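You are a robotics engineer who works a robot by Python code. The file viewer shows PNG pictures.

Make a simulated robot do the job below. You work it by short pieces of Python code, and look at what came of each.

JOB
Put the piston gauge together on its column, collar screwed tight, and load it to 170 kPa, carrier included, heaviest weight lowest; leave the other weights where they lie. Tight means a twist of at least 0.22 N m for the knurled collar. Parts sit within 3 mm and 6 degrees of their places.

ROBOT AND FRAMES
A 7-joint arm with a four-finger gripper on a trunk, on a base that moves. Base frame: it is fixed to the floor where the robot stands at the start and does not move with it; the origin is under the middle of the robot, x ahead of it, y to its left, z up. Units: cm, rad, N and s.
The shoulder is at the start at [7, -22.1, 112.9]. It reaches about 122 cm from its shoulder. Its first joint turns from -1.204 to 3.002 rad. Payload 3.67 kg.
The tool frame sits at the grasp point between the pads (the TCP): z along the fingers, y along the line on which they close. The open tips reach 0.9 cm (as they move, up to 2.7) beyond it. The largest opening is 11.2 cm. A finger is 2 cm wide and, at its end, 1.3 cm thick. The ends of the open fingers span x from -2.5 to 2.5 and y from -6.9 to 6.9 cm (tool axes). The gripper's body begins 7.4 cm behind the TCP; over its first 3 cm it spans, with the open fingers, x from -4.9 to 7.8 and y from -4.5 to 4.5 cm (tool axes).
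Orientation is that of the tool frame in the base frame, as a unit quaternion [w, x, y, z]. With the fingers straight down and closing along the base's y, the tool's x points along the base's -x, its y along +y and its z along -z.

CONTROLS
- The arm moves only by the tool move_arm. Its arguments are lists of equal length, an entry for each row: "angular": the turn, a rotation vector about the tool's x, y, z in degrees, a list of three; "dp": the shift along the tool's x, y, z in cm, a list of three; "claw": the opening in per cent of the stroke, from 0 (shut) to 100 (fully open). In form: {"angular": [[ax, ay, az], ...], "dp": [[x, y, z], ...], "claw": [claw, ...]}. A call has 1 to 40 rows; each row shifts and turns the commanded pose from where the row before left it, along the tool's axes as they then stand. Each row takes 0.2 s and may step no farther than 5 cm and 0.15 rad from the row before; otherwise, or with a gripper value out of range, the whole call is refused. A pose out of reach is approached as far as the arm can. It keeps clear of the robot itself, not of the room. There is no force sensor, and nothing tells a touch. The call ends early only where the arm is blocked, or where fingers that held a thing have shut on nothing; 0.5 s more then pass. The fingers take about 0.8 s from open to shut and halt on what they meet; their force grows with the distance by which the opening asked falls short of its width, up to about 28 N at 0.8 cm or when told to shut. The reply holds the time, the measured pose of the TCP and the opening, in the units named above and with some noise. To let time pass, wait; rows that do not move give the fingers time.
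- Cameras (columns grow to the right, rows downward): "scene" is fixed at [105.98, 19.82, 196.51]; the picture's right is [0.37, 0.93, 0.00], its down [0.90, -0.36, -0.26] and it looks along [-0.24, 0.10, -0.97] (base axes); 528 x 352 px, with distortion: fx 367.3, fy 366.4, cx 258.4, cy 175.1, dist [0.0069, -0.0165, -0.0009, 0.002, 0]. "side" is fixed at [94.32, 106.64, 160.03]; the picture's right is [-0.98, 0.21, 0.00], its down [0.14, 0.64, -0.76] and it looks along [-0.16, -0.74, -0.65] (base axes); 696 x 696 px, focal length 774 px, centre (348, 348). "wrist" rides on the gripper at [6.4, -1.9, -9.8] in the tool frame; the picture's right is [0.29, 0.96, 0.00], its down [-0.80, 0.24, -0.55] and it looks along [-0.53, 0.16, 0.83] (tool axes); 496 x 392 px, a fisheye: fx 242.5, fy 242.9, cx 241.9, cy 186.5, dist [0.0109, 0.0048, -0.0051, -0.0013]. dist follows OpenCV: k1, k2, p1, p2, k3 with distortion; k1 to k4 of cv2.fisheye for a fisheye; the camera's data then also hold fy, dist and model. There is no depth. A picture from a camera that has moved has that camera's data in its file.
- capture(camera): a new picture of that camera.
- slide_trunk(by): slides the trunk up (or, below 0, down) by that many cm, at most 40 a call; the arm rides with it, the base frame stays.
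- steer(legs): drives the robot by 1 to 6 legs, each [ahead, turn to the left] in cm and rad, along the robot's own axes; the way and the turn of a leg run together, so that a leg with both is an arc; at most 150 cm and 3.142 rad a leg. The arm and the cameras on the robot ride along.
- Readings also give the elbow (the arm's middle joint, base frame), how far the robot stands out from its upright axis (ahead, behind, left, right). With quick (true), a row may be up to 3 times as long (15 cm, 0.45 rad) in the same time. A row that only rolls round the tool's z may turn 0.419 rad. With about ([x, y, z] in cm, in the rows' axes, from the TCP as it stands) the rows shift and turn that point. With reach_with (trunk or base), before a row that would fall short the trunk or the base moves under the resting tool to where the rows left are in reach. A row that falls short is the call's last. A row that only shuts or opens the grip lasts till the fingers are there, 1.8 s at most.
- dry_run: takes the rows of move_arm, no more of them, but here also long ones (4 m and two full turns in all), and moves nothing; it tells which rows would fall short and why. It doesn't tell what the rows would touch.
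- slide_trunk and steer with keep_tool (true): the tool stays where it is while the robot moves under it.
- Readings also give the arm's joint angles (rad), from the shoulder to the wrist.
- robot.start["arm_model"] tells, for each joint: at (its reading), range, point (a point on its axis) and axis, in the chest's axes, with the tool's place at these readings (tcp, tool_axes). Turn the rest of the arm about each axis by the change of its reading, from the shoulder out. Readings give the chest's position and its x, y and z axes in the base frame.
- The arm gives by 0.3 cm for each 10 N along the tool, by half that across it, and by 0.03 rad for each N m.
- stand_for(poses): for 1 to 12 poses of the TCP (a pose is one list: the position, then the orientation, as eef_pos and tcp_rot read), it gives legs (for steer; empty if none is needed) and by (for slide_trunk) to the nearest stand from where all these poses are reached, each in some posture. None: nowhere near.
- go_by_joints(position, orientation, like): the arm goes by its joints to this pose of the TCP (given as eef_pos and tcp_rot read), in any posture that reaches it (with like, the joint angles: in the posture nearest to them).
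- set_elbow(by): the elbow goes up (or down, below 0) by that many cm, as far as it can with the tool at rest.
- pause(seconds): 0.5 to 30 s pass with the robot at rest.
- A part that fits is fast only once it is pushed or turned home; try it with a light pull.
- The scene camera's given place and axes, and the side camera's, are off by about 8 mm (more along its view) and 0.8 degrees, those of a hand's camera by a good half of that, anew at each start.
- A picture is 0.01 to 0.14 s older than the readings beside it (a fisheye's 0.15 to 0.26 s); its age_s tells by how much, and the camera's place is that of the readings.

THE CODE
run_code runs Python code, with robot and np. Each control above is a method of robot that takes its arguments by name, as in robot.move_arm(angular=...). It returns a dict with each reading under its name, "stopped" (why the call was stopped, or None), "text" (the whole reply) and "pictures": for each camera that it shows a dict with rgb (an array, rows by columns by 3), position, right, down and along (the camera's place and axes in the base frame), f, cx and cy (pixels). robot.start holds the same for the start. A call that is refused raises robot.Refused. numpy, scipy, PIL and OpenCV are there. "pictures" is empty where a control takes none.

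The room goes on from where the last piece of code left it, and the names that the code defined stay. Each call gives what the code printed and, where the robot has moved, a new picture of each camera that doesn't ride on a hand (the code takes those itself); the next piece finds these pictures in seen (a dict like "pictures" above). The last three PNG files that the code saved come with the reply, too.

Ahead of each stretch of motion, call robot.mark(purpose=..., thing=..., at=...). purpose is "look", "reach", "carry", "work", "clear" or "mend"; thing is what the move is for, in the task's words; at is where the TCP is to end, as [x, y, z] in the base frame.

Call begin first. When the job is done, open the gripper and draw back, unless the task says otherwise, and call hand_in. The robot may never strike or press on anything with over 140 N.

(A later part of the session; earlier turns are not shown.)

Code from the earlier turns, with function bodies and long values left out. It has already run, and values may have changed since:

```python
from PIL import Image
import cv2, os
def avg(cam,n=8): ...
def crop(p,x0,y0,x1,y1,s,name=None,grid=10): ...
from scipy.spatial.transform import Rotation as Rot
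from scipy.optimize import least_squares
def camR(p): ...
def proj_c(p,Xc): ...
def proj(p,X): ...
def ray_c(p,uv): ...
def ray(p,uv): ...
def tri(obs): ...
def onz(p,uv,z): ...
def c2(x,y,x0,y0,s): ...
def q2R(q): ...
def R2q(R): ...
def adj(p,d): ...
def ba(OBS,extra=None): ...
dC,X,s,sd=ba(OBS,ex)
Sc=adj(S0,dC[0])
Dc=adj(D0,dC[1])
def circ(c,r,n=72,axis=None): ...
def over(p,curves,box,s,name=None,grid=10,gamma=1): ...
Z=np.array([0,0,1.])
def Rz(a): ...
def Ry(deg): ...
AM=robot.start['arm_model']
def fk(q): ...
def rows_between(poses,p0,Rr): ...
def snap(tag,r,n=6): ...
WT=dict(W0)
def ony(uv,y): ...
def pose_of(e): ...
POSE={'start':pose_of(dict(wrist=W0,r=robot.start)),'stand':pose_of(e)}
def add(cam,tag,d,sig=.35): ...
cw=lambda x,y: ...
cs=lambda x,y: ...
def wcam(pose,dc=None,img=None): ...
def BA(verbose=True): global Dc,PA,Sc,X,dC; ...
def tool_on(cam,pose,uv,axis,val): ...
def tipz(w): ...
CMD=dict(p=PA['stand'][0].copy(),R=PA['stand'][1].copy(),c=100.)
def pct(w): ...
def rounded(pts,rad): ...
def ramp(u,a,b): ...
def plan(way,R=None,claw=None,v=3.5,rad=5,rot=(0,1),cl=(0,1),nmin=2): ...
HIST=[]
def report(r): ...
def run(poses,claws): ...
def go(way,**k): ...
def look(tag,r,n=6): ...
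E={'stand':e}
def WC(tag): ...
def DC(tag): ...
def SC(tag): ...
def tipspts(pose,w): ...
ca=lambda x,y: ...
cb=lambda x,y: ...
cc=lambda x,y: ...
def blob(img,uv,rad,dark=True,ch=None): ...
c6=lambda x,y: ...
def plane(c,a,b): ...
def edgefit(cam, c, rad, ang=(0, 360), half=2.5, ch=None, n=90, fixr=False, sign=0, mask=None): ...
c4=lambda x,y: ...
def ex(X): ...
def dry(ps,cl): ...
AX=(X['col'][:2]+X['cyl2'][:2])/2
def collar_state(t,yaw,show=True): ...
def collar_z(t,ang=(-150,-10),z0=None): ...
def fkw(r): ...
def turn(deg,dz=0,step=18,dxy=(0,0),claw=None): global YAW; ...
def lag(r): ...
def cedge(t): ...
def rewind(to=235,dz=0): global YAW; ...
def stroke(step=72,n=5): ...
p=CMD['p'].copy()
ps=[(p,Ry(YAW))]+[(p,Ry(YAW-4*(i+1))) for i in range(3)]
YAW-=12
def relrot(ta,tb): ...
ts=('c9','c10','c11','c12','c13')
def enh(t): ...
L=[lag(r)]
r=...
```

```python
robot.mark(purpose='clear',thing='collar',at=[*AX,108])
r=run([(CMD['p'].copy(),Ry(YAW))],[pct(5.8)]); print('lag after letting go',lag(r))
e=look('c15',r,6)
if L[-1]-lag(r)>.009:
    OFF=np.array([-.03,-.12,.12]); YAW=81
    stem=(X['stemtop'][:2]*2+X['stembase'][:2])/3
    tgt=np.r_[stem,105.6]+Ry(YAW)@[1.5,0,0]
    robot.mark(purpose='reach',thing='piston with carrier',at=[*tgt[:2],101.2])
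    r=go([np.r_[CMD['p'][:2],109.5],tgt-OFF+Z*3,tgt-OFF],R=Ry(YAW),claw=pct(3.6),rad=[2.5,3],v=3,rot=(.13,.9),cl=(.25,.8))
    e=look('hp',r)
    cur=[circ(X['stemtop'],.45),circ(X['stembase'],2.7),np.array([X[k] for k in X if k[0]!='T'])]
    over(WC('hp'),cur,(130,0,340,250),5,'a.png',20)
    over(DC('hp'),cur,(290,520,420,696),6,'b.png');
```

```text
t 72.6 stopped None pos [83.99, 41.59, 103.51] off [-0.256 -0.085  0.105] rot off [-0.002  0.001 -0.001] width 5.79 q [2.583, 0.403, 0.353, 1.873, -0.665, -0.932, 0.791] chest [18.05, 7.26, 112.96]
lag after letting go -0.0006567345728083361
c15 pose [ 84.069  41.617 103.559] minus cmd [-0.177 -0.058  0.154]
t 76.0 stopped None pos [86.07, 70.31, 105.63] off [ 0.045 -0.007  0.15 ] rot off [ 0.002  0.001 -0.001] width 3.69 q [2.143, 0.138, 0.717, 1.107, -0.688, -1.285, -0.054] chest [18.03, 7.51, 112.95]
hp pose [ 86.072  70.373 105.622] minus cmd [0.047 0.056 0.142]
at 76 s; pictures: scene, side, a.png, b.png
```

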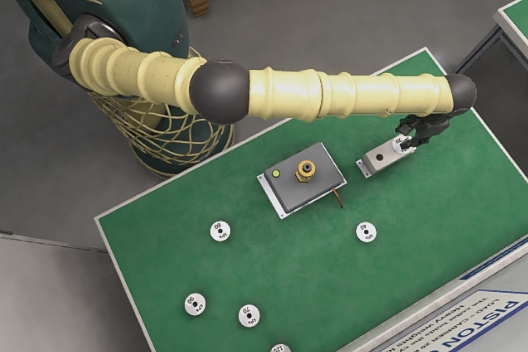

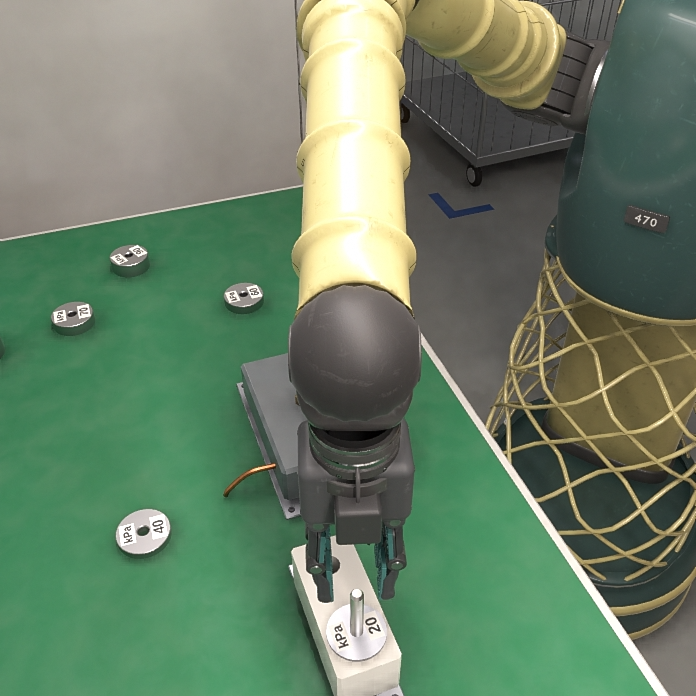

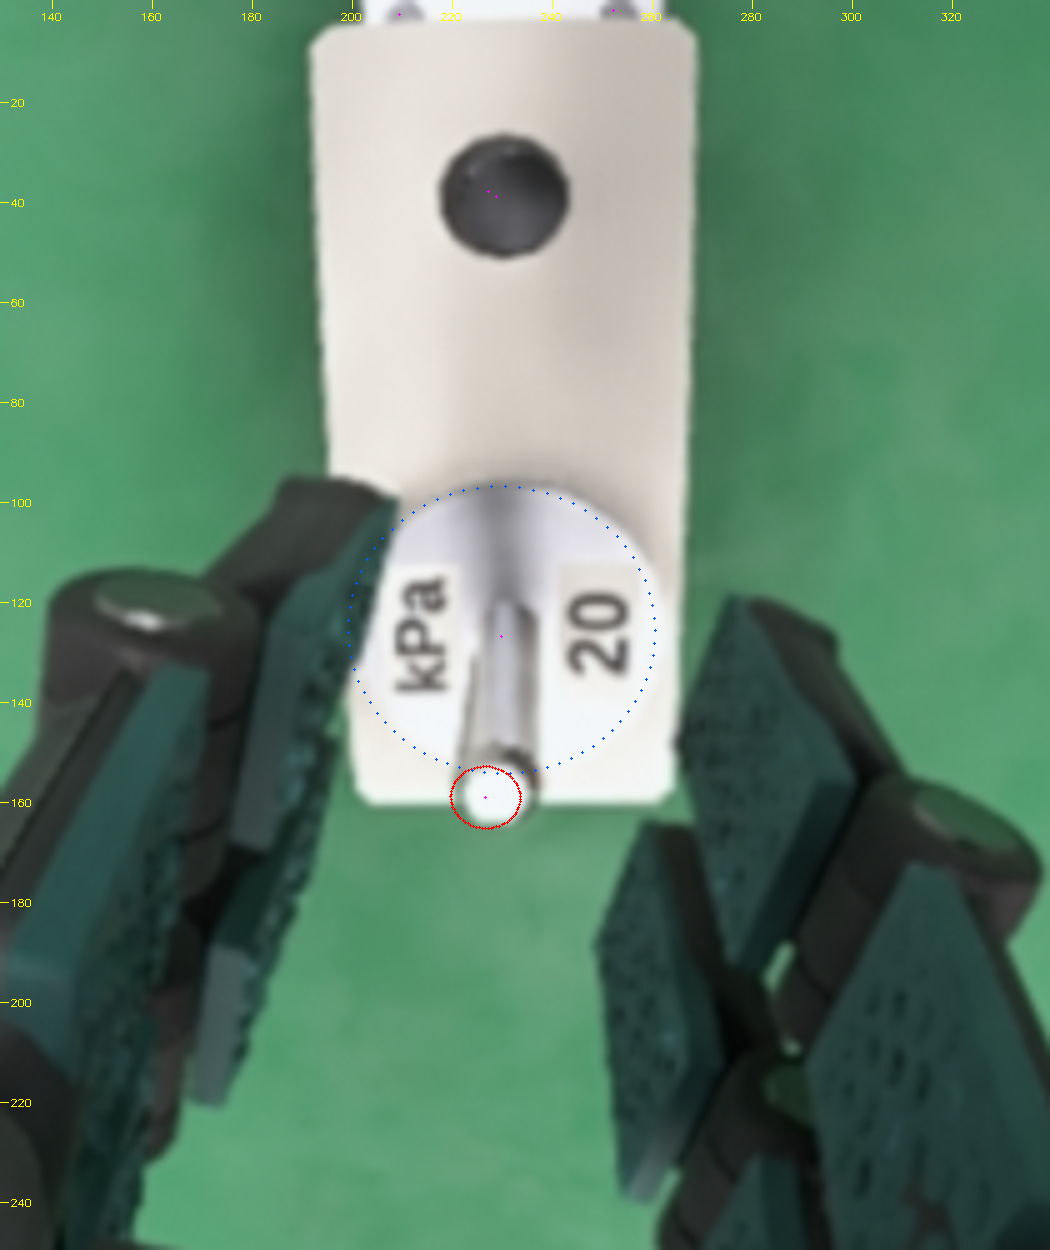

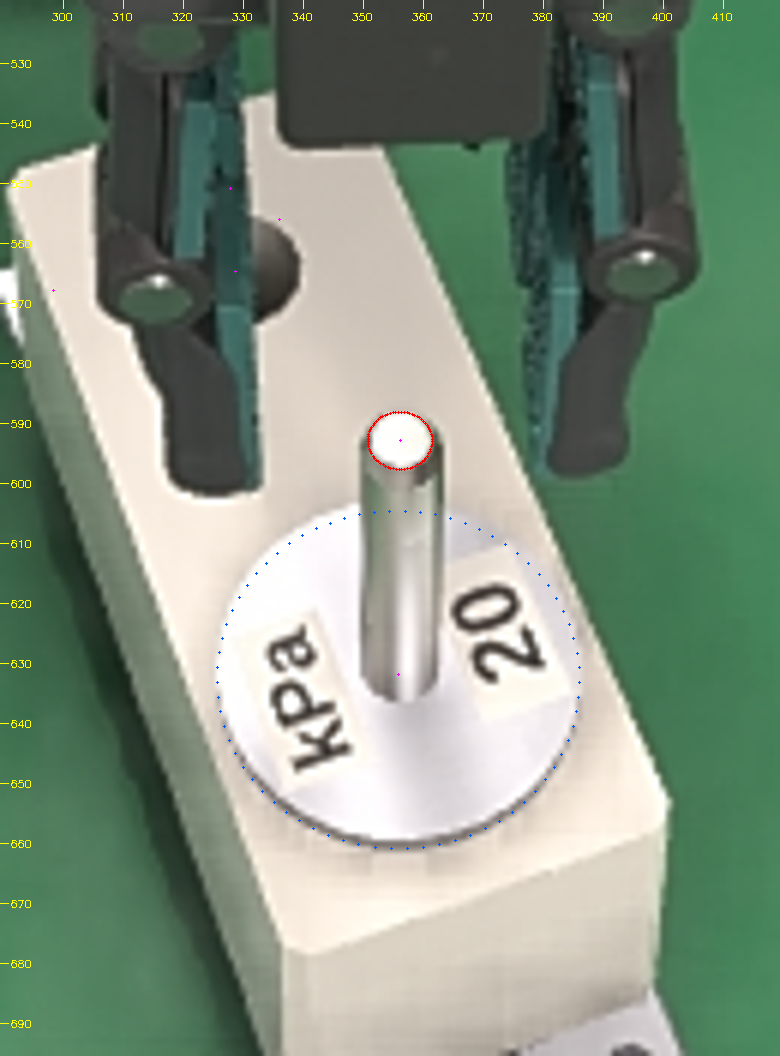

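```python
w=E['hp']['wrist']
add('wrist','hp',dict(stemtop=c2(494,795,130,0,5),hole=blob(w,c2(504,196,130,0,5),18)),.35)
add('side','hp',dict(TpivM=c2(171,44,290,520,6)),.5)
BA(False); p,R=PA['hp']; print(p,R.T@(X['stemtop']-p),R.T@(X['stembase']-p),X['stemtop'],X['stembase'])
OFF=p-CMD['p']; print(OFF)
stem=(X['stemtop'][:2]*2+X['stembase'][:2])/3
tgt=np.r_[stem,101.2]+Ry(YAW)@[1.5,0,0]
OFF=.7*OFF+.3*np.array([0,-.08,.12])
robot.mark(purpose='reach',thing='piston with carrier',at=tgt.tolist())
ps,cl=plan([tgt-OFF],claw=pct(2.4),v=1.8)
r=run(ps+[ps[-1]],cl+[0])
e=look('gp',r)
cur=[circ(X['stemtop'],.45),circ(X['stembase'],2.7),np.array([X[k] for k in X if k[0]!='T'])]
over(WC('gp'),cur,(130,0,340,250),5,'a.png',20)
over(DC('gp'),cur,(290,520,420,696),6,'b.png');
```

```text
[ 86.133  70.392 105.627] [-1.234  0.136  3.677] [-1.306  0.116  9.937] [ 86.188  71.636 101.95 ] [86.213 71.708 95.691]
[0.108 0.076 0.147]
t 77.5 stopped None pos [85.9, 70.08, 101.2] off [ 0.014 -0.069  0.139] rot off [ 0.002  0.001 -0.001] width 1.21 q [2.11, 0.145, 0.712, 1.145, -0.714, -1.225, -0.033] chest [18.04, 7.51, 112.92]
gp pose [ 85.86   70.114 101.15 ] minus cmd [-0.026 -0.035  0.088]
at 78 s; pictures: scene, side, a.png, b.png
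```

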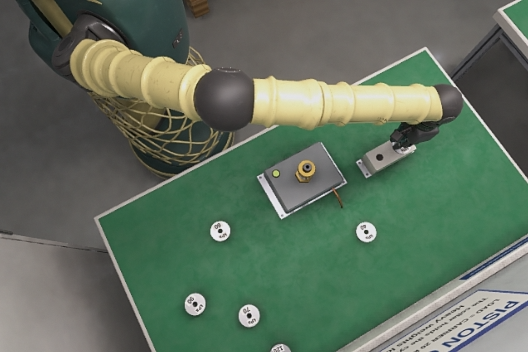

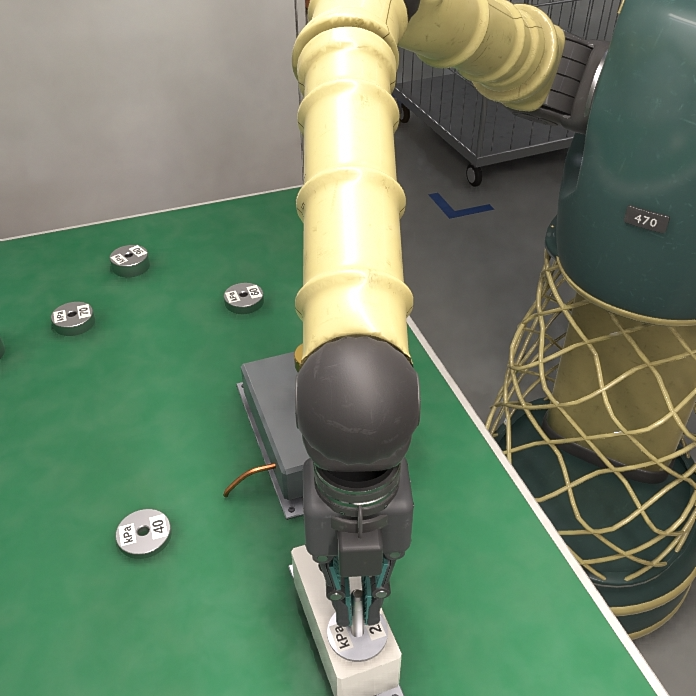

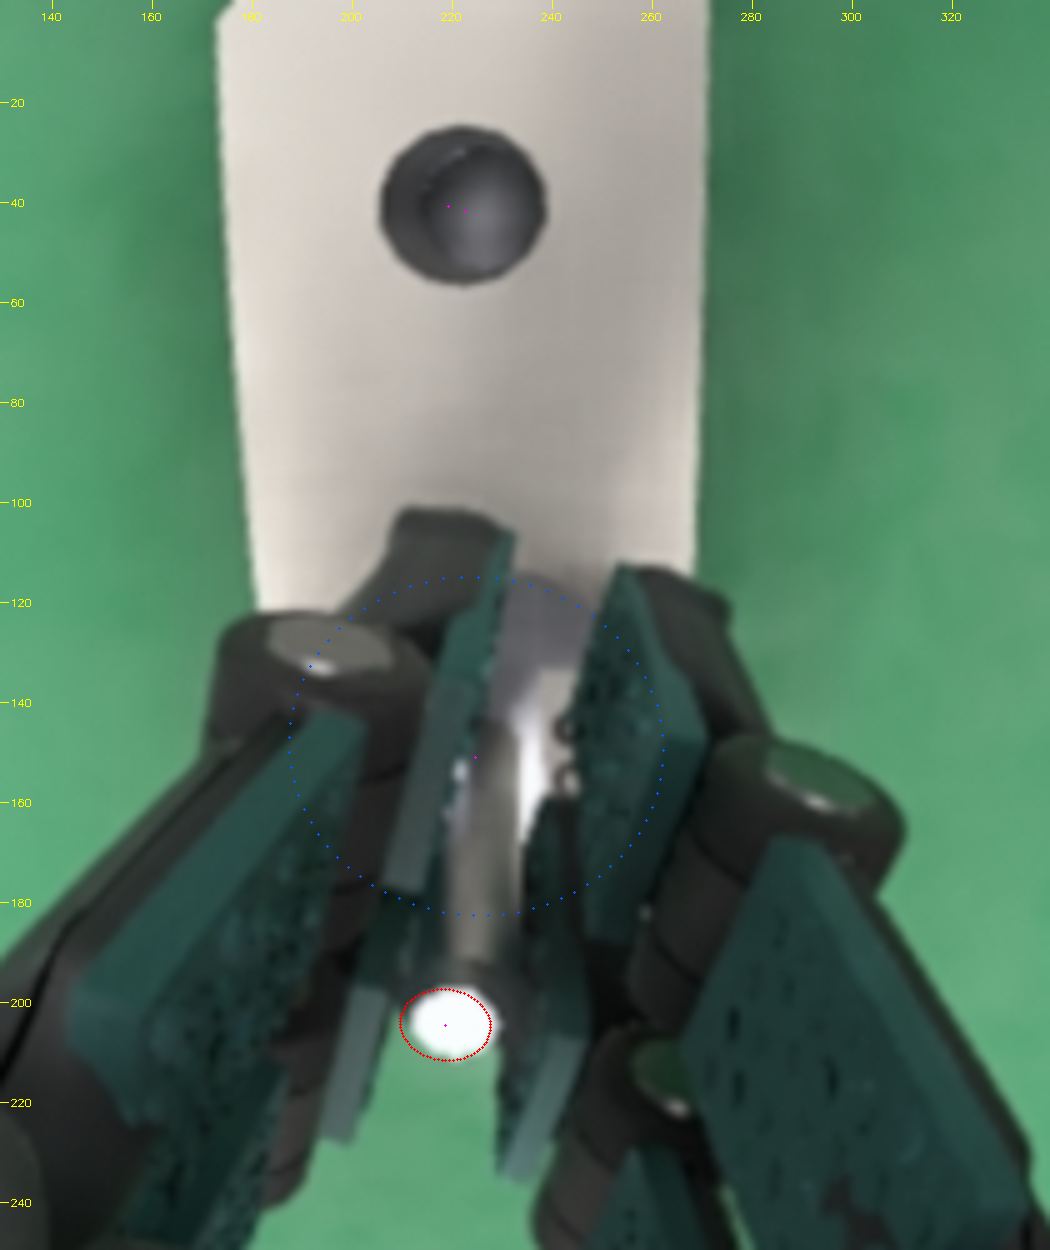

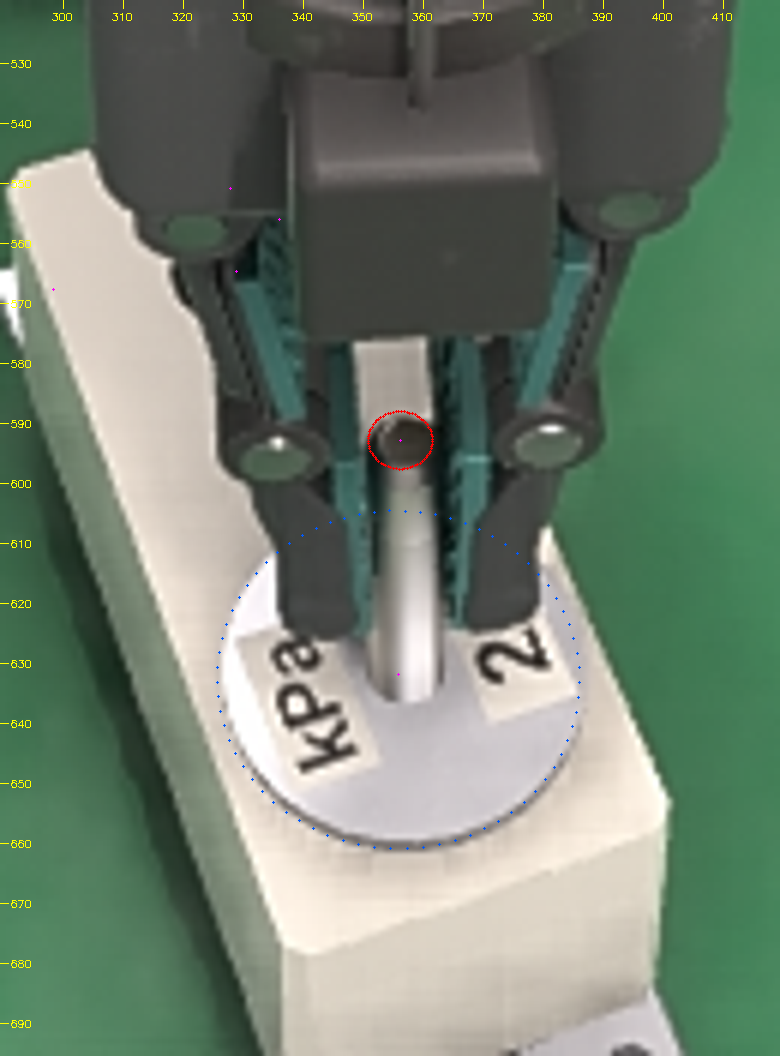

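```python
OFF=np.array([0,-.08,.12])
tgt=np.r_[X['cyl2'][:2],116.5]+Ry(YAW)@[1.57,0,0]
robot.mark(purpose='carry',thing='piston with carrier',at=[*tgt[:2],110])
p=CMD['p']
r=go([np.r_[p[:2],118],tgt-OFF+Z*1.5,tgt-OFF],rad=[10,1.5],v=3)
e=look('hp2',r,10)
cur=[circ(X['cyl2'],1.1),circ(X['cyl2'],.47),np.array([X[k] for k in X if k[0]!='T'])]
over(WC('hp2'),cur,(100,0,400,290),4,'a.png',20)
over(DC('hp2'),cur+[tipspts(POSE['hp2'],r['width'])],(255,185,365,385),6,'b.png');
```

```text
t 81.5 stopped None pos [83.71, 39.98, 116.27] off [-0.262 -0.151 -0.11 ] rot off [ 0.002  0.001 -0.001] width 1.21 q [2.632, 0.599, 0.599, 1.805, -0.791, -1.276, 0.026] chest [18.05, 7.5, 112.96]
hp2 pose [ 83.784  40.06  116.301] minus cmd [-0.188 -0.071 -0.079]
at 82 s; pictures: scene, side, a.png, b.png
```

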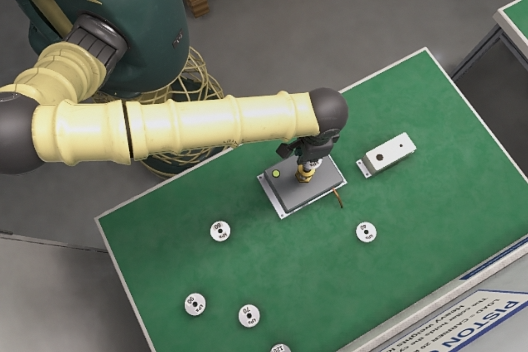

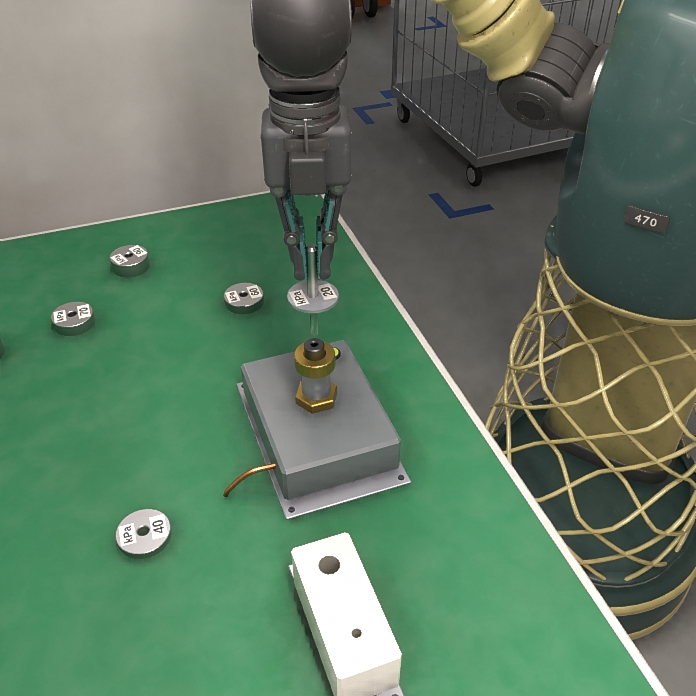

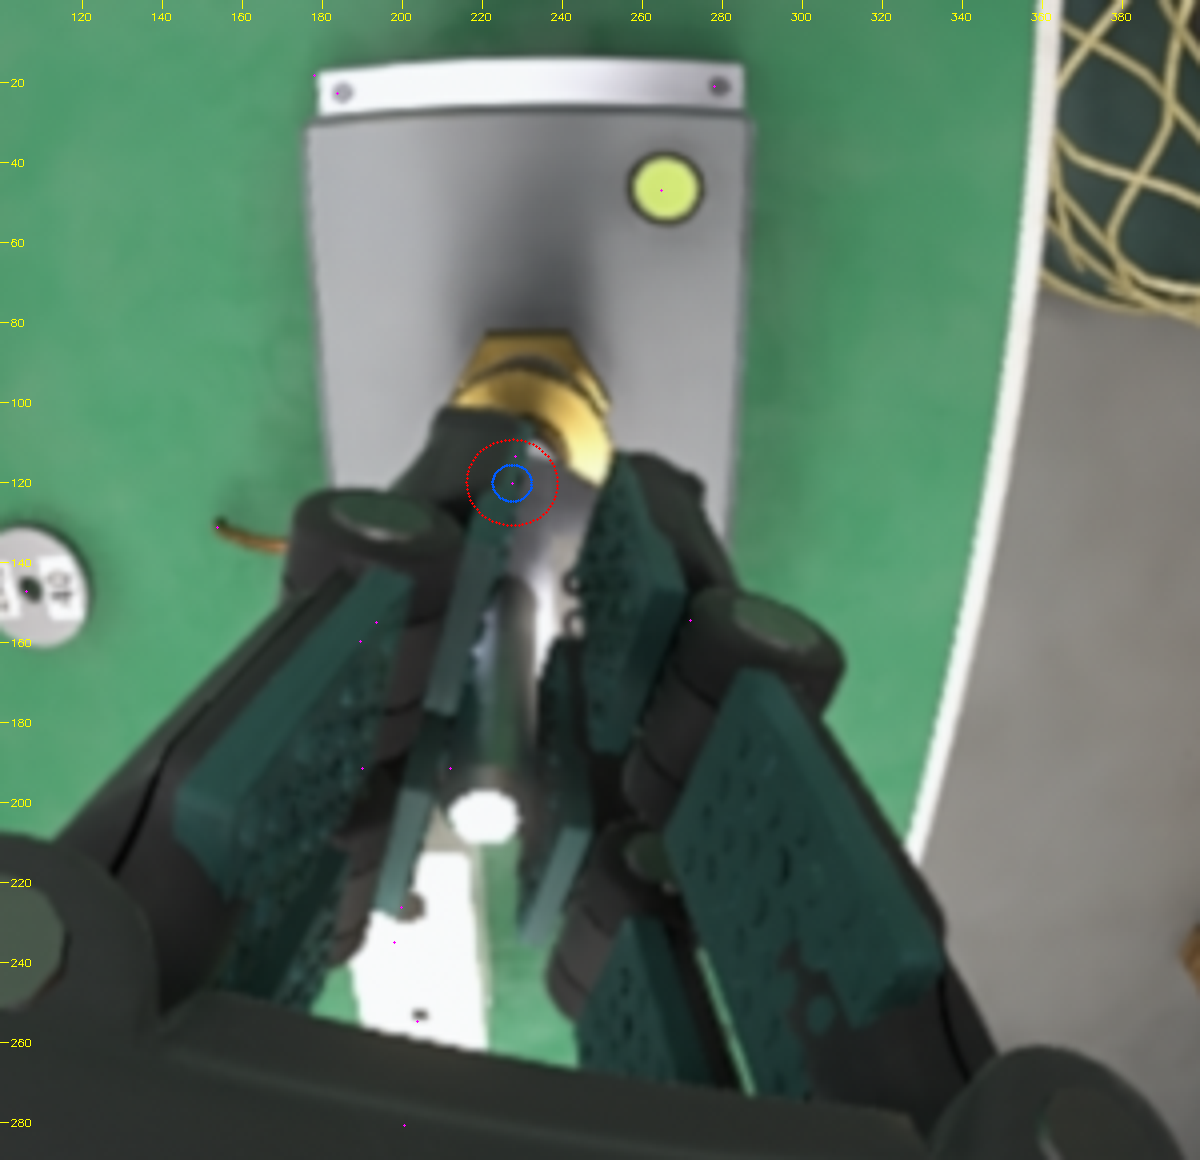

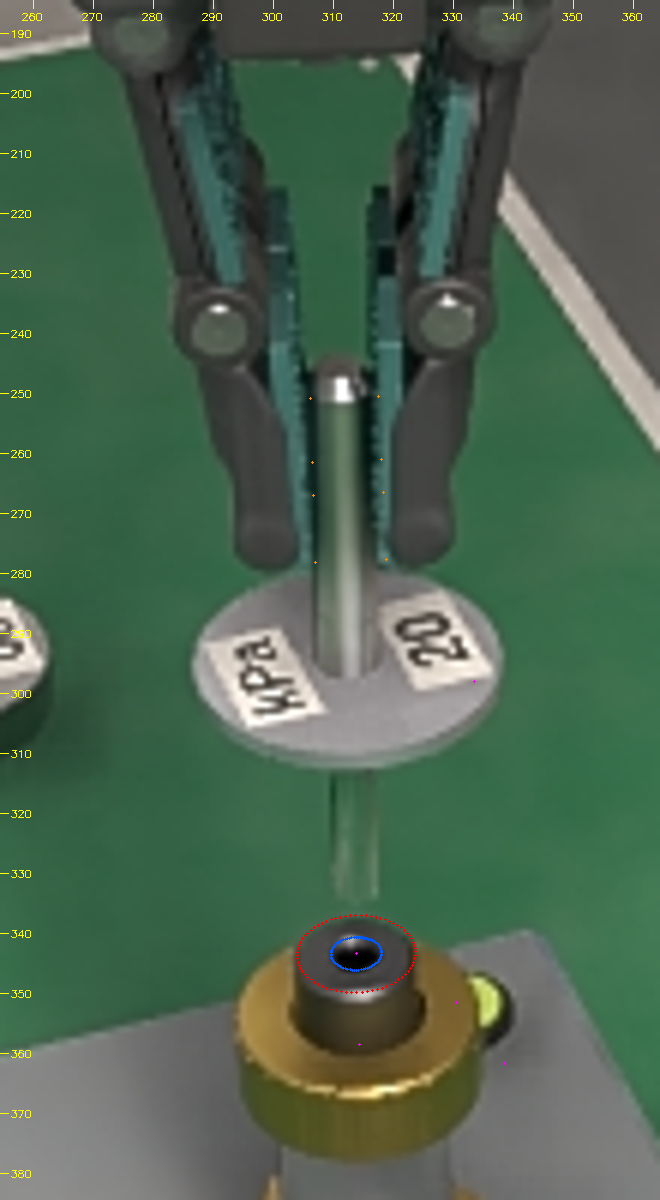

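```python
t='hp2';w=E[t]['wrist']; c4=lambda x,y:c2(x,y,100,0,4); c6=lambda x,y:c2(x,y,255,185,6)
o=dict(lamp=blob(w,c4(666,188),9.5,False,[0,1,-1]),sD=blob(w,c4(719,86),4.3),sC=blob(w,c4(343,92),4.3),w40=blob(w,c4(30,590),5),hole2=blob(w,c4(420,1014),4),Tstem=blob(w,c4(484,816),11,False))
print(o); add('wrist',t,o,.35)
g=E['gp']['wrist']; o=dict(Tstem=blob(g,c4(484,816),11,False),hole=blob(g,c2(463,205,130,0,5),22)); print(o); add('wrist','gp',o,.35)
add('side','gp',dict(TpivM=c2(195,230,290,520,6),TpivP=c2(631,208,290,520,6),Tstem=c2(406,440,290,520,6)),.4)
add('side',None,dict(hole2=blob(E[t]['side'],(356.5,632.5),9)),.3); add('scene',None,dict(hole2=blob(E[t]['scene'],(401,144.7),3.5)),.4)
p,R=POSE[t]
dsc=edgefit(DC(t),p+R@[-1.57,0,5.48],2.7,ang=[(-75,20),(150,235)],ch=[1,-1,1],sign=-1);print(dsc)
dsg=edgefit(DC('gp'),X['stembase'],2.68,ang=(-20,190),ch=[1,1,1],sign=-1);print(dsg)
add('side',t,dict(TpivM=c6(143,37),TpivP=c6(497,28),Tdisc=proj(Dc,dsc[0])[0]),.4); add('side',t,dict(Tstem=c6(339,370)),.6)
add('side','gp',dict(Tdisc=proj(Dc,dsg[0])[0]),.4)
X['Tdisc']=np.array([-1.57,0,5.48]);X['Tstem']=np.array([-1.57,0,-.8])
ex2=ex
def ex(X): return np.r_[ex2(X),(X['Tdisc'][:2]-X['Tstem'][:2])/.06,(X['hole2'][2]-X['hole'][2])/.04]
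BA()
p,R=PA[t]; a=p+R@X['Tstem'];b=p+R@X['Tdisc'];print(p,a,b,X['cyl2'])
ax=(b-a)/np.linalg.norm(b-a)
over(DC(t),[circ(b,2.7),circ(b+ax*5.2,.4,24),circ(a,.4,24),circ(X['cyl2'],.47,24)],(282,235,345,360),9,'b.png',gamma=.7)
Image.fromarray(np.hstack([over(WC(k),[circ(PA[k][0]+PA[k][1]@X['Tdisc'],2.7),circ(PA[k][0]+PA[k][1]@X['Tdisc'],.6,24)],(200,95,265,220),8,gamma=.7) for k in('gp',t)])).save('a.png')
```

```text
{'lamp': array([266.041,  46.647]), 'sD': array([279.338,  21.218]), 'sC': array([185.241,  22.733]), 'w40': array([107.221, 146.778]), 'hole2': array([204.559, 253.218]), 'Tstem': array([219.984, 205.124])}
{'Tstem': array([220.421, 204.414]), 'hole': array([222.224,  40.746])}
(array([ 84.131,  41.444, 110.821]), np.float64(2.719), np.float64(0.016))
(array([86.093, 71.604, 95.691]), np.float64(2.707), np.float64(0.01))
scene None rms 0.14 []
side None rms 0.14 []
wrist start rms 0.12 []
wrist stand rms 0.28 []
side stand rms 0.31 []
wrist hcyl rms 0.18 []
side hcyl rms 0.43 []
wrist hcol rms 0.2 []
side hcol rms 0.14 []
wrist gcyl rms 0.1 []
side gcyl rms 0.26 []
wrist rcyl rms 0.17 []
wrist hcollar2 rms 0.03 []
wrist hp rms 0.26 []
side hp rms 0.32 []
wrist hp2 rms 0.22 []
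wrist gp rms 0.27 []
side gp rms 0.16 []
side hp2 rms 0.37 []
[[-0.014 -0.676 -0.916 -0.001 -0.007 -0.008]
 [-0.01  -0.287  0.036 -0.007 -0.001  0.004]
 [ 0.568  0.828 -0.006 -0.006  0.006  0.001]] 
 [[0.332 0.475 0.136 0.004 0.003 0.001]
 [0.079 0.129 0.094 0.001 0.001 0.001]
 [0.02  0.027 0.042 0.001 0.001 0.001]] 51.51352130270053
gcyl [-0.049 -0.015  0.003]
gp [-0.005  0.011  0.022]
hcol [-0.056  0.03   0.002]
hcollar2 [0.009 0.007 0.001]
hcyl [-0.023 -0.02  -0.007]
hp [ 0.061  0.008 -0.001]
hp2 [ 0.089  0.033 -0.028]
rcyl [ 0.031 -0.095 -0.05 ]
stand [-0.022 -0.005  0.048]
start [-0.007  0.016  0.006]
Tam0 [-2.499 -2.549  2.581] [0.019 0.019 0.041]
Tam1 [-0.512 -2.546  2.581] [0.018 0.018 0.041]
Tam3 [ 2.496 -2.544  2.581] [0.018 0.018 0.041]
Tap0 [-2.499  2.539  2.583] [0.018 0.018 0.04 ]
Tap1 [-0.51   2.546  2.582] [0.018 0.018 0.041]
Tap2 [0.512 2.543 2.583] [0.018 0.018 0.041]
Tap3 [2.501 2.545 2.582] [0.018 0.018 0.041]
Tcyl [ 0.004 -0.018  1.06 ] [0.03  0.02  0.059]
Tdisc [-1.571 -0.026  5.292] [0.059 0.029 0.086]
TpivM [-2.63  -2.8   -7.725] [0.058 0.012 0.064]
TpivP [-2.629  2.799 -7.723] [0.058 0.012 0.064]
Tstem [-1.552 -0.001 -0.78 ] [0.029 0.016 0.049]
col [ 84.223  41.572 101.843] [0.038 0.049 0.073]
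collar [77.319 17.745 91.62 ] [0.059 0.071 0.078]
collar2 [70.344 21.04  91.618] [0.053 0.044 0.075]
cyl [87.228 64.161 97.679] [0.033 0.035 0.063]
cyl2 [ 84.206  41.578 104.114] [0.029 0.04  0.058]
hA [85.693 60.024 90.344] [0.032 0.037 0.081]
hB [89.799 60.572 90.35 ] [0.035 0.039 0.084]
hole [87.2   64.191 95.432] [0.028 0.031 0.064]
hole2 [86.186 71.621 95.416] [0.038 0.045 0.069]
lamp [80.989 34.234 96.027] [0.032 0.037 0.08 ]
pA [90.035 54.007 90.218] [0.05  0.067 0.098]
pC [93.162 31.253 90.236] [0.057 0.085 0.099]
pipe [96.285 49.298 90.249] [0.051 0.079 0.117]
sA [89.351 52.974 90.35 ] [0.049 0.057 0.069]
sB [76.31  51.195 90.342] [0.046 0.045 0.068]
sC [92.184 31.936 90.343] [0.047 0.048 0.071]
sD [79.171 30.158 90.344] [0.036 0.039 0.066]
stembase [86.218 71.696 95.698] [0.037 0.04  0.069]
stemtop [ 86.188  71.623 101.952] [0.03  0.035 0.055]
tc [ 73.661 -19.162  89.919] [0.077 0.103 0.132]
w40 [105.431  52.645  90.848] [0.051 0.053 0.089]
w60 [90.109 13.479 91.392] [0.062 0.077 0.101]
w70 [114.556  13.179  91.725] [0.072 0.109 0.131]
w90 [106.509   0.485  92.203] [0.076 0.091 0.117]
[ 83.873  40.093 116.273] [ 84.119  41.626 117.053] [ 84.137  41.644 110.981] [ 84.206  41.578 104.114]
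at 82 s; pictures: b.png, a.png
```

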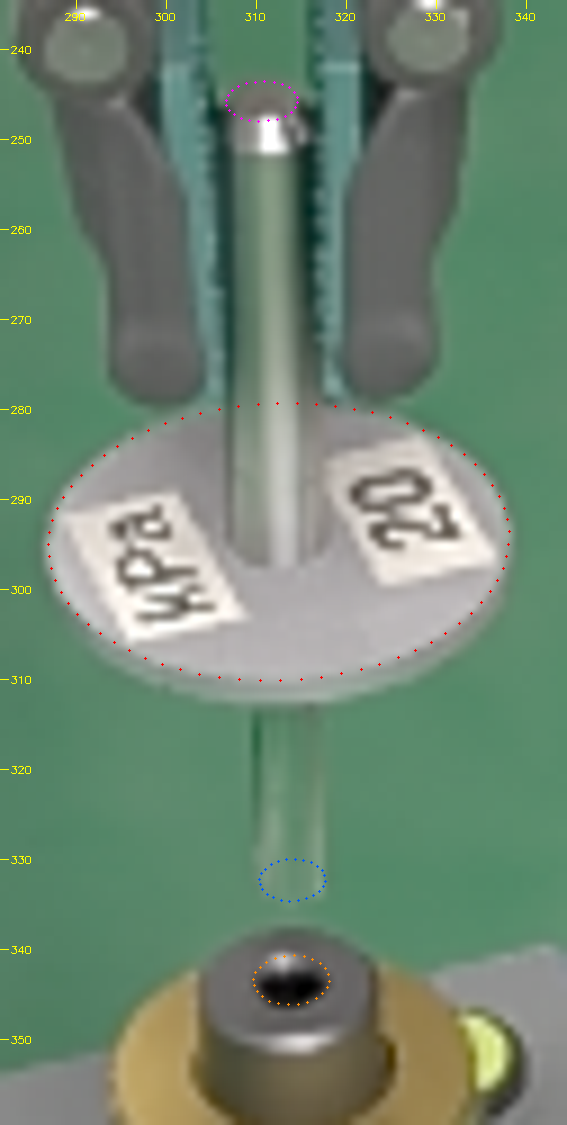

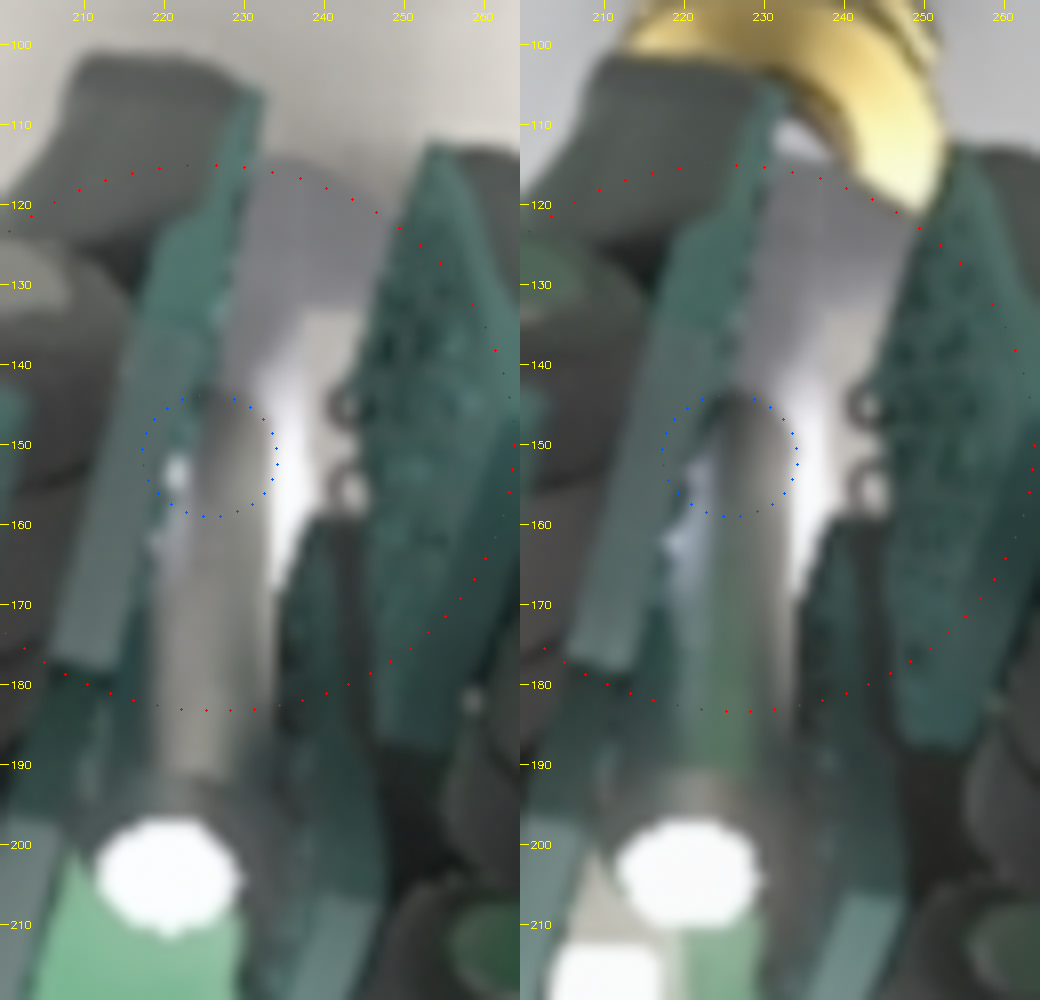

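```python
p0=CMD['p']+[.03,0,0]
r=go([p0-Z*1.0,p0-Z*2.35],v=.6,rad=.4)
e=look('ip',r,6)
t='ip';p,R=POSE[t]; b=p+R@X['Tdisc']
print(edgefit(DC(t),b,2.7,ang=[(-75,20),(150,235)],ch=[1,-1,1],sign=-1),b)
over(DC(t),[circ(b,2.7),circ(X['cyl2'],.47,24)],(282,235,345,360),9,'b.png',gamma=.7)
Image.fromarray(np.hstack([crop(E[k]['wrist'],200,95,265,220,8) for k in('hp2',t)])).save('a.png')
```

```text
t 83.1 stopped None pos [83.89, 39.92, 114.07] off [-0.112 -0.211  0.04 ] rot off [ 0.001 -0.002 -0.001] width 1.21 q [2.618, 0.599, 0.583, 1.827, -0.806, -1.237, 0.037] chest [18.07, 7.5, 112.96]
ip pose [ 83.916  40.002 114.102] minus cmd [-0.085 -0.128  0.072]
(array([ 84.193,  41.576, 108.813]), np.float64(2.706), np.float64(0.014)) [ 84.194  41.559 108.813]
at 83 s; pictures: scene, side, b.png, a.png
```

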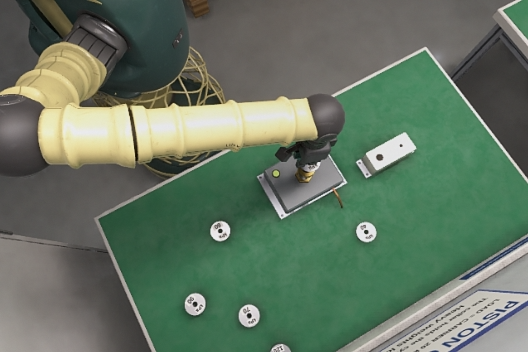

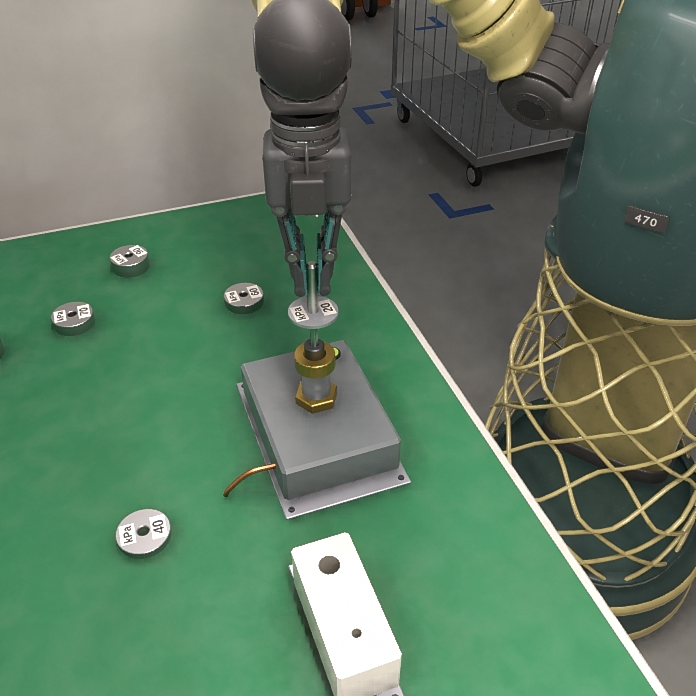

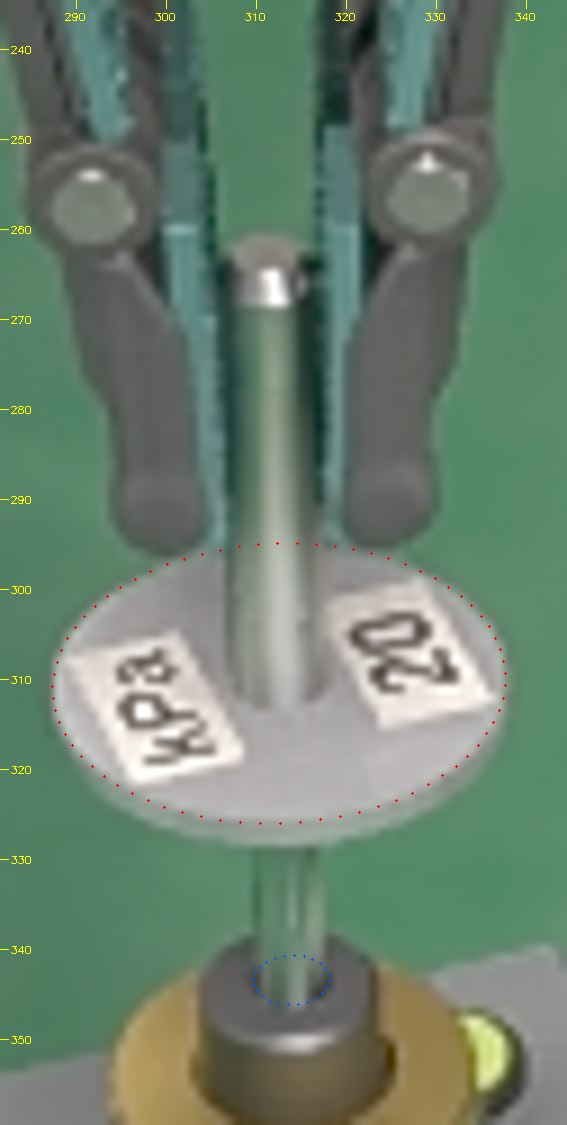

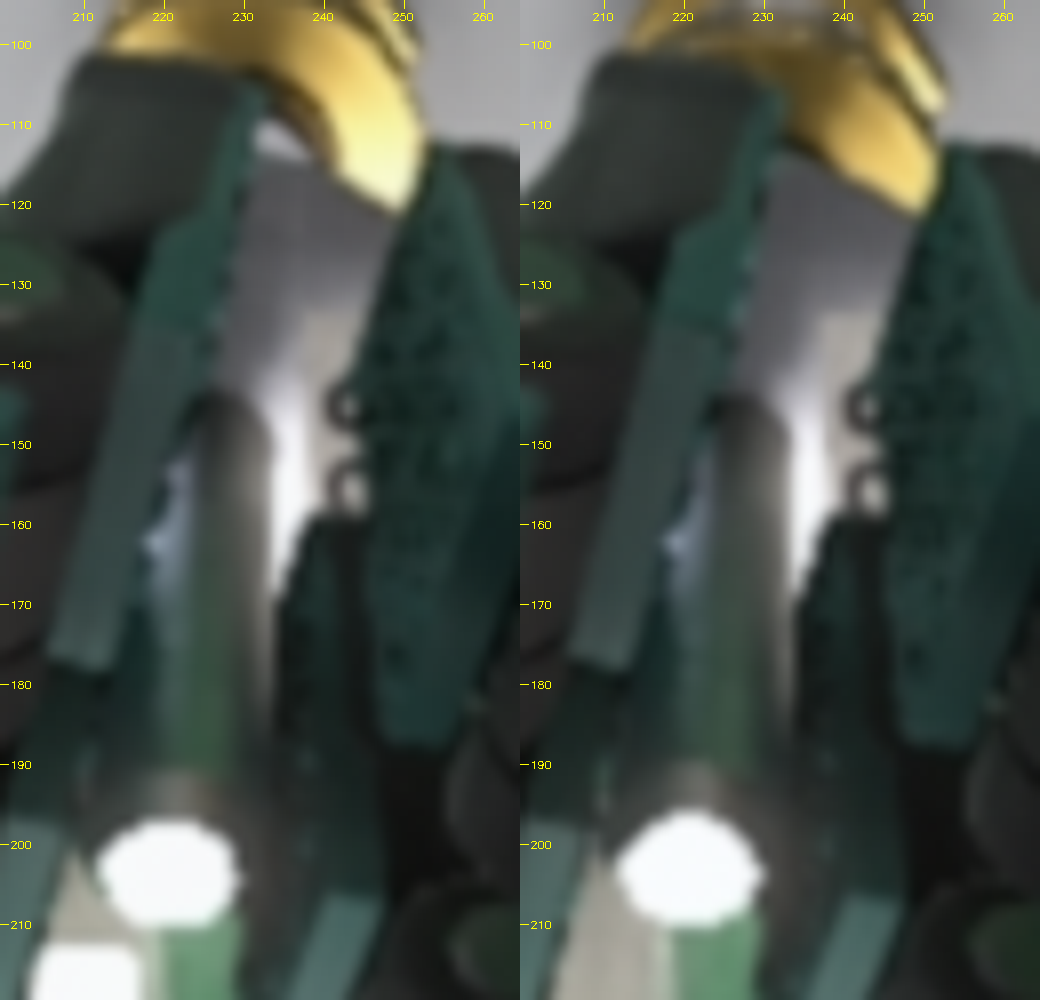

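```python
r=go([CMD['p']-Z*3.3],v=.9)
if r['eef_pos'][2]-CMD['p'][2]<.3 and not r['stopped']:
    r=go([CMD['p']-Z*1.1],v=.5)
e=look('sp',r,6)
t='sp';p,R=POSE[t]; b=p+R@X['Tdisc']
print(edgefit(DC(t),b,2.7,ang=[(-75,20),(150,235)],ch=[1,-1,1],sign=-1),b)
over(DC(t),[circ(b,2.7)],(275,270,355,410),8,'b.png',gamma=.7)
Image.fromarray(np.hstack([crop(E[k]['wrist'],200,95,265,220,8) for k in('hp2',t)])).save('a.png')
```

```text
t 84.8 stopped None pos [83.92, 40.0, 110.94] off [-0.082 -0.131  0.21 ] rot off [ 0.004 -0.002 -0.003] width 1.21 q [2.592, 0.602, 0.569, 1.855, -0.836, -1.187, 0.054] chest [18.0, 7.44, 112.76]
t 85.7 stopped None pos [84.02, 40.13, 110.01] off [ 0.018 -0.001  0.38 ] rot off [ 0.004 -0.002 -0.003] width 1.21 q [2.581, 0.599, 0.562, 1.864, -0.843, -1.169, 0.059] chest [18.02, 7.46, 112.75]
sp pose [ 83.94   40.111 109.929] minus cmd [-0.061 -0.02   0.299]
(array([ 84.25 ,  41.714, 104.642]), np.float64(2.699), np.float64(0.016)) [ 84.226  41.676 104.642]
at 86 s; pictures: scene, side, b.png, a.png
```

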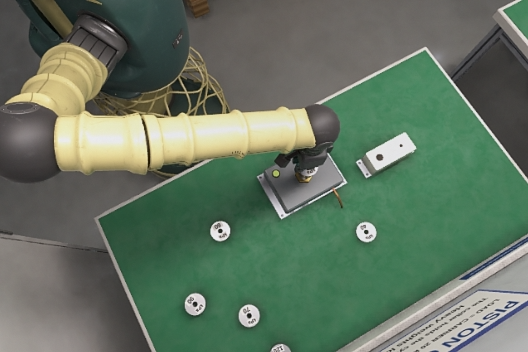

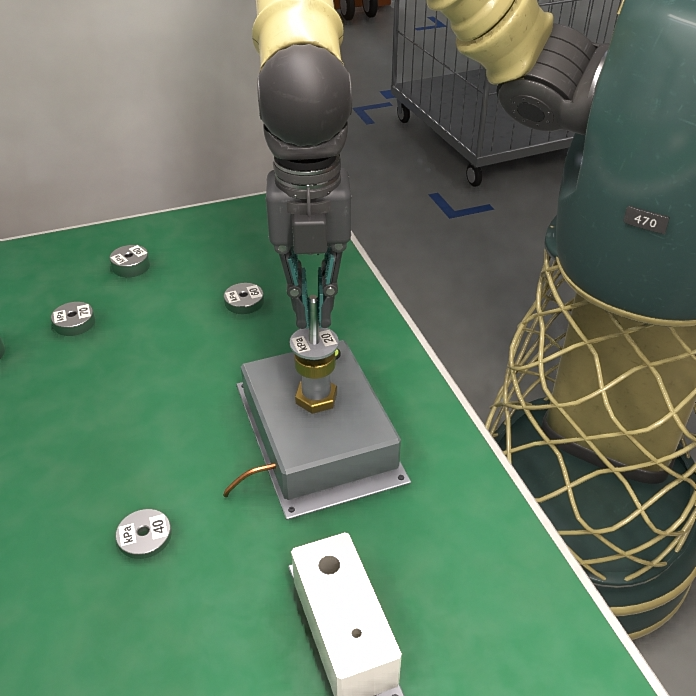

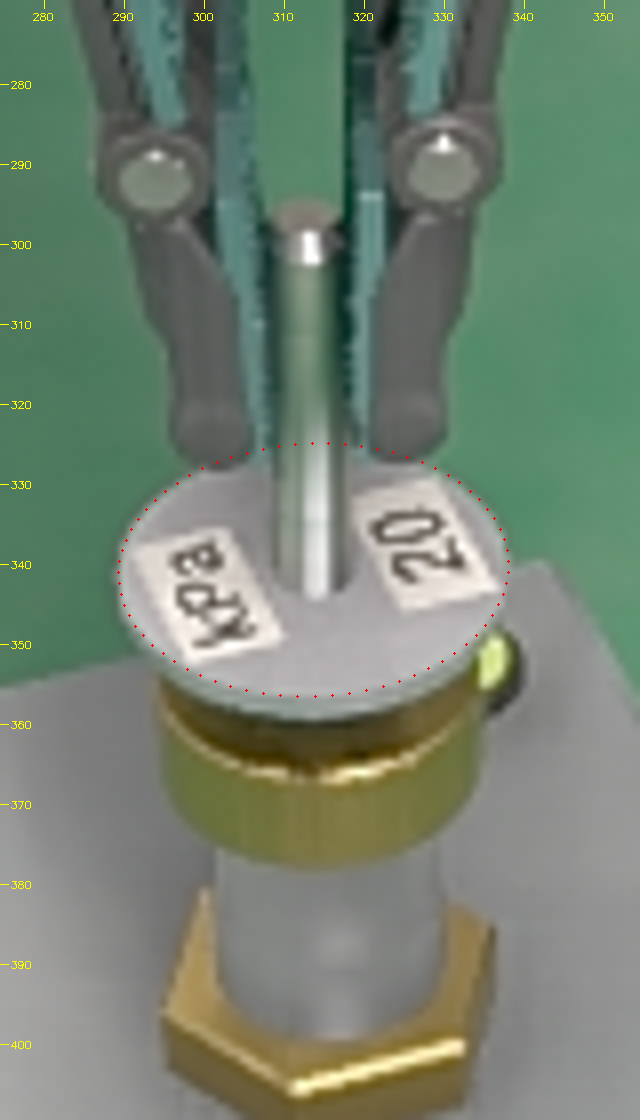

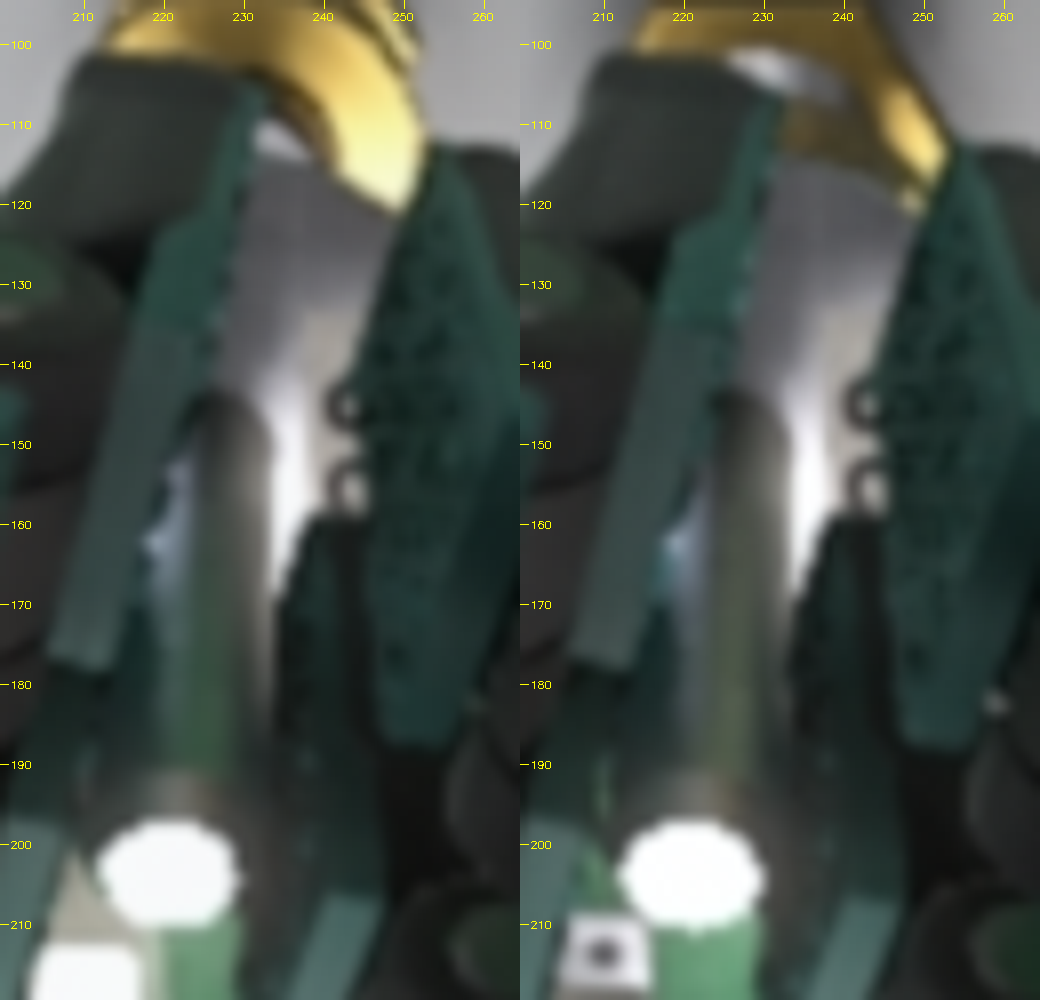

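```python
def sim(q,poses,rr):
    q=np.array(q,float); C=np.array(rr['chest axes']).T; c=np.array(rr['chest position']); rg=np.array(AM['range']); out=[]
    for p,R in poses:
        q0=q.copy(); pl=C.T@(p-c); Rl=C.T@R
        def f(q):
            a,B,_=fk(q); return np.r_[a-pl,30*Rot.from_matrix(B.T@Rl).as_rotvec(),.3*(q-q0)]
        q=least_squares(f,np.clip(q,rg[:,0]+1e-4,rg[:,1]-1e-4),bounds=(rg[:,0],rg[:,1])).x; out.append((q,c+C@fk(q)[2][3]))
    return out
print(r['elbow'])
print('partition foot',onz(Sc,[(105,251),(112,256)],0))
for yw in(81,40,10,-10):
    tgt=np.r_[X['w90'][:2],96.5]
    ps,cl=plan([CMD['p']+Z*6.5,tgt+Z*7,tgt],R=Ry(yw),claw=pct(8),rad=[3,6],rot=(.12,.92),cl=(.05,.5))
    o=sim(r['joint angles'],ps,r); print(yw,len(ps),o[-1],min(a[1][1] for a in o))
```

```text
[76.63, -4.88, 148.58]
partition foot [[ 65.15  -52.47    0.   ]
 [ 69.    -49.679   0.   ]]
81 19 (array([ 2.949,  1.58 ,  0.318,  1.791, -1.553, -1.694, -0.412]), array([ 77.767, -37.672, 112.687])) -37.67169422025303
40 19 (array([ 2.949,  1.581,  0.318,  1.791, -1.553, -1.694,  0.304]), array([ 77.766, -37.673, 112.678])) -37.673083079783424
10 19 (array([ 2.884,  0.779, -0.381,  1.791, -0.76 , -0.892,  0.474]), array([ 73.885, -21.082, 146.73 ])) -25.474723233110844
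-10 19 (array([ 2.879,  0.771, -0.385,  1.791, -0.748, -0.886,  0.815]), array([ 73.848, -20.741, 146.945])) -23.9801340867849
at 86 s; pictures: none, as the robot has not moved
```

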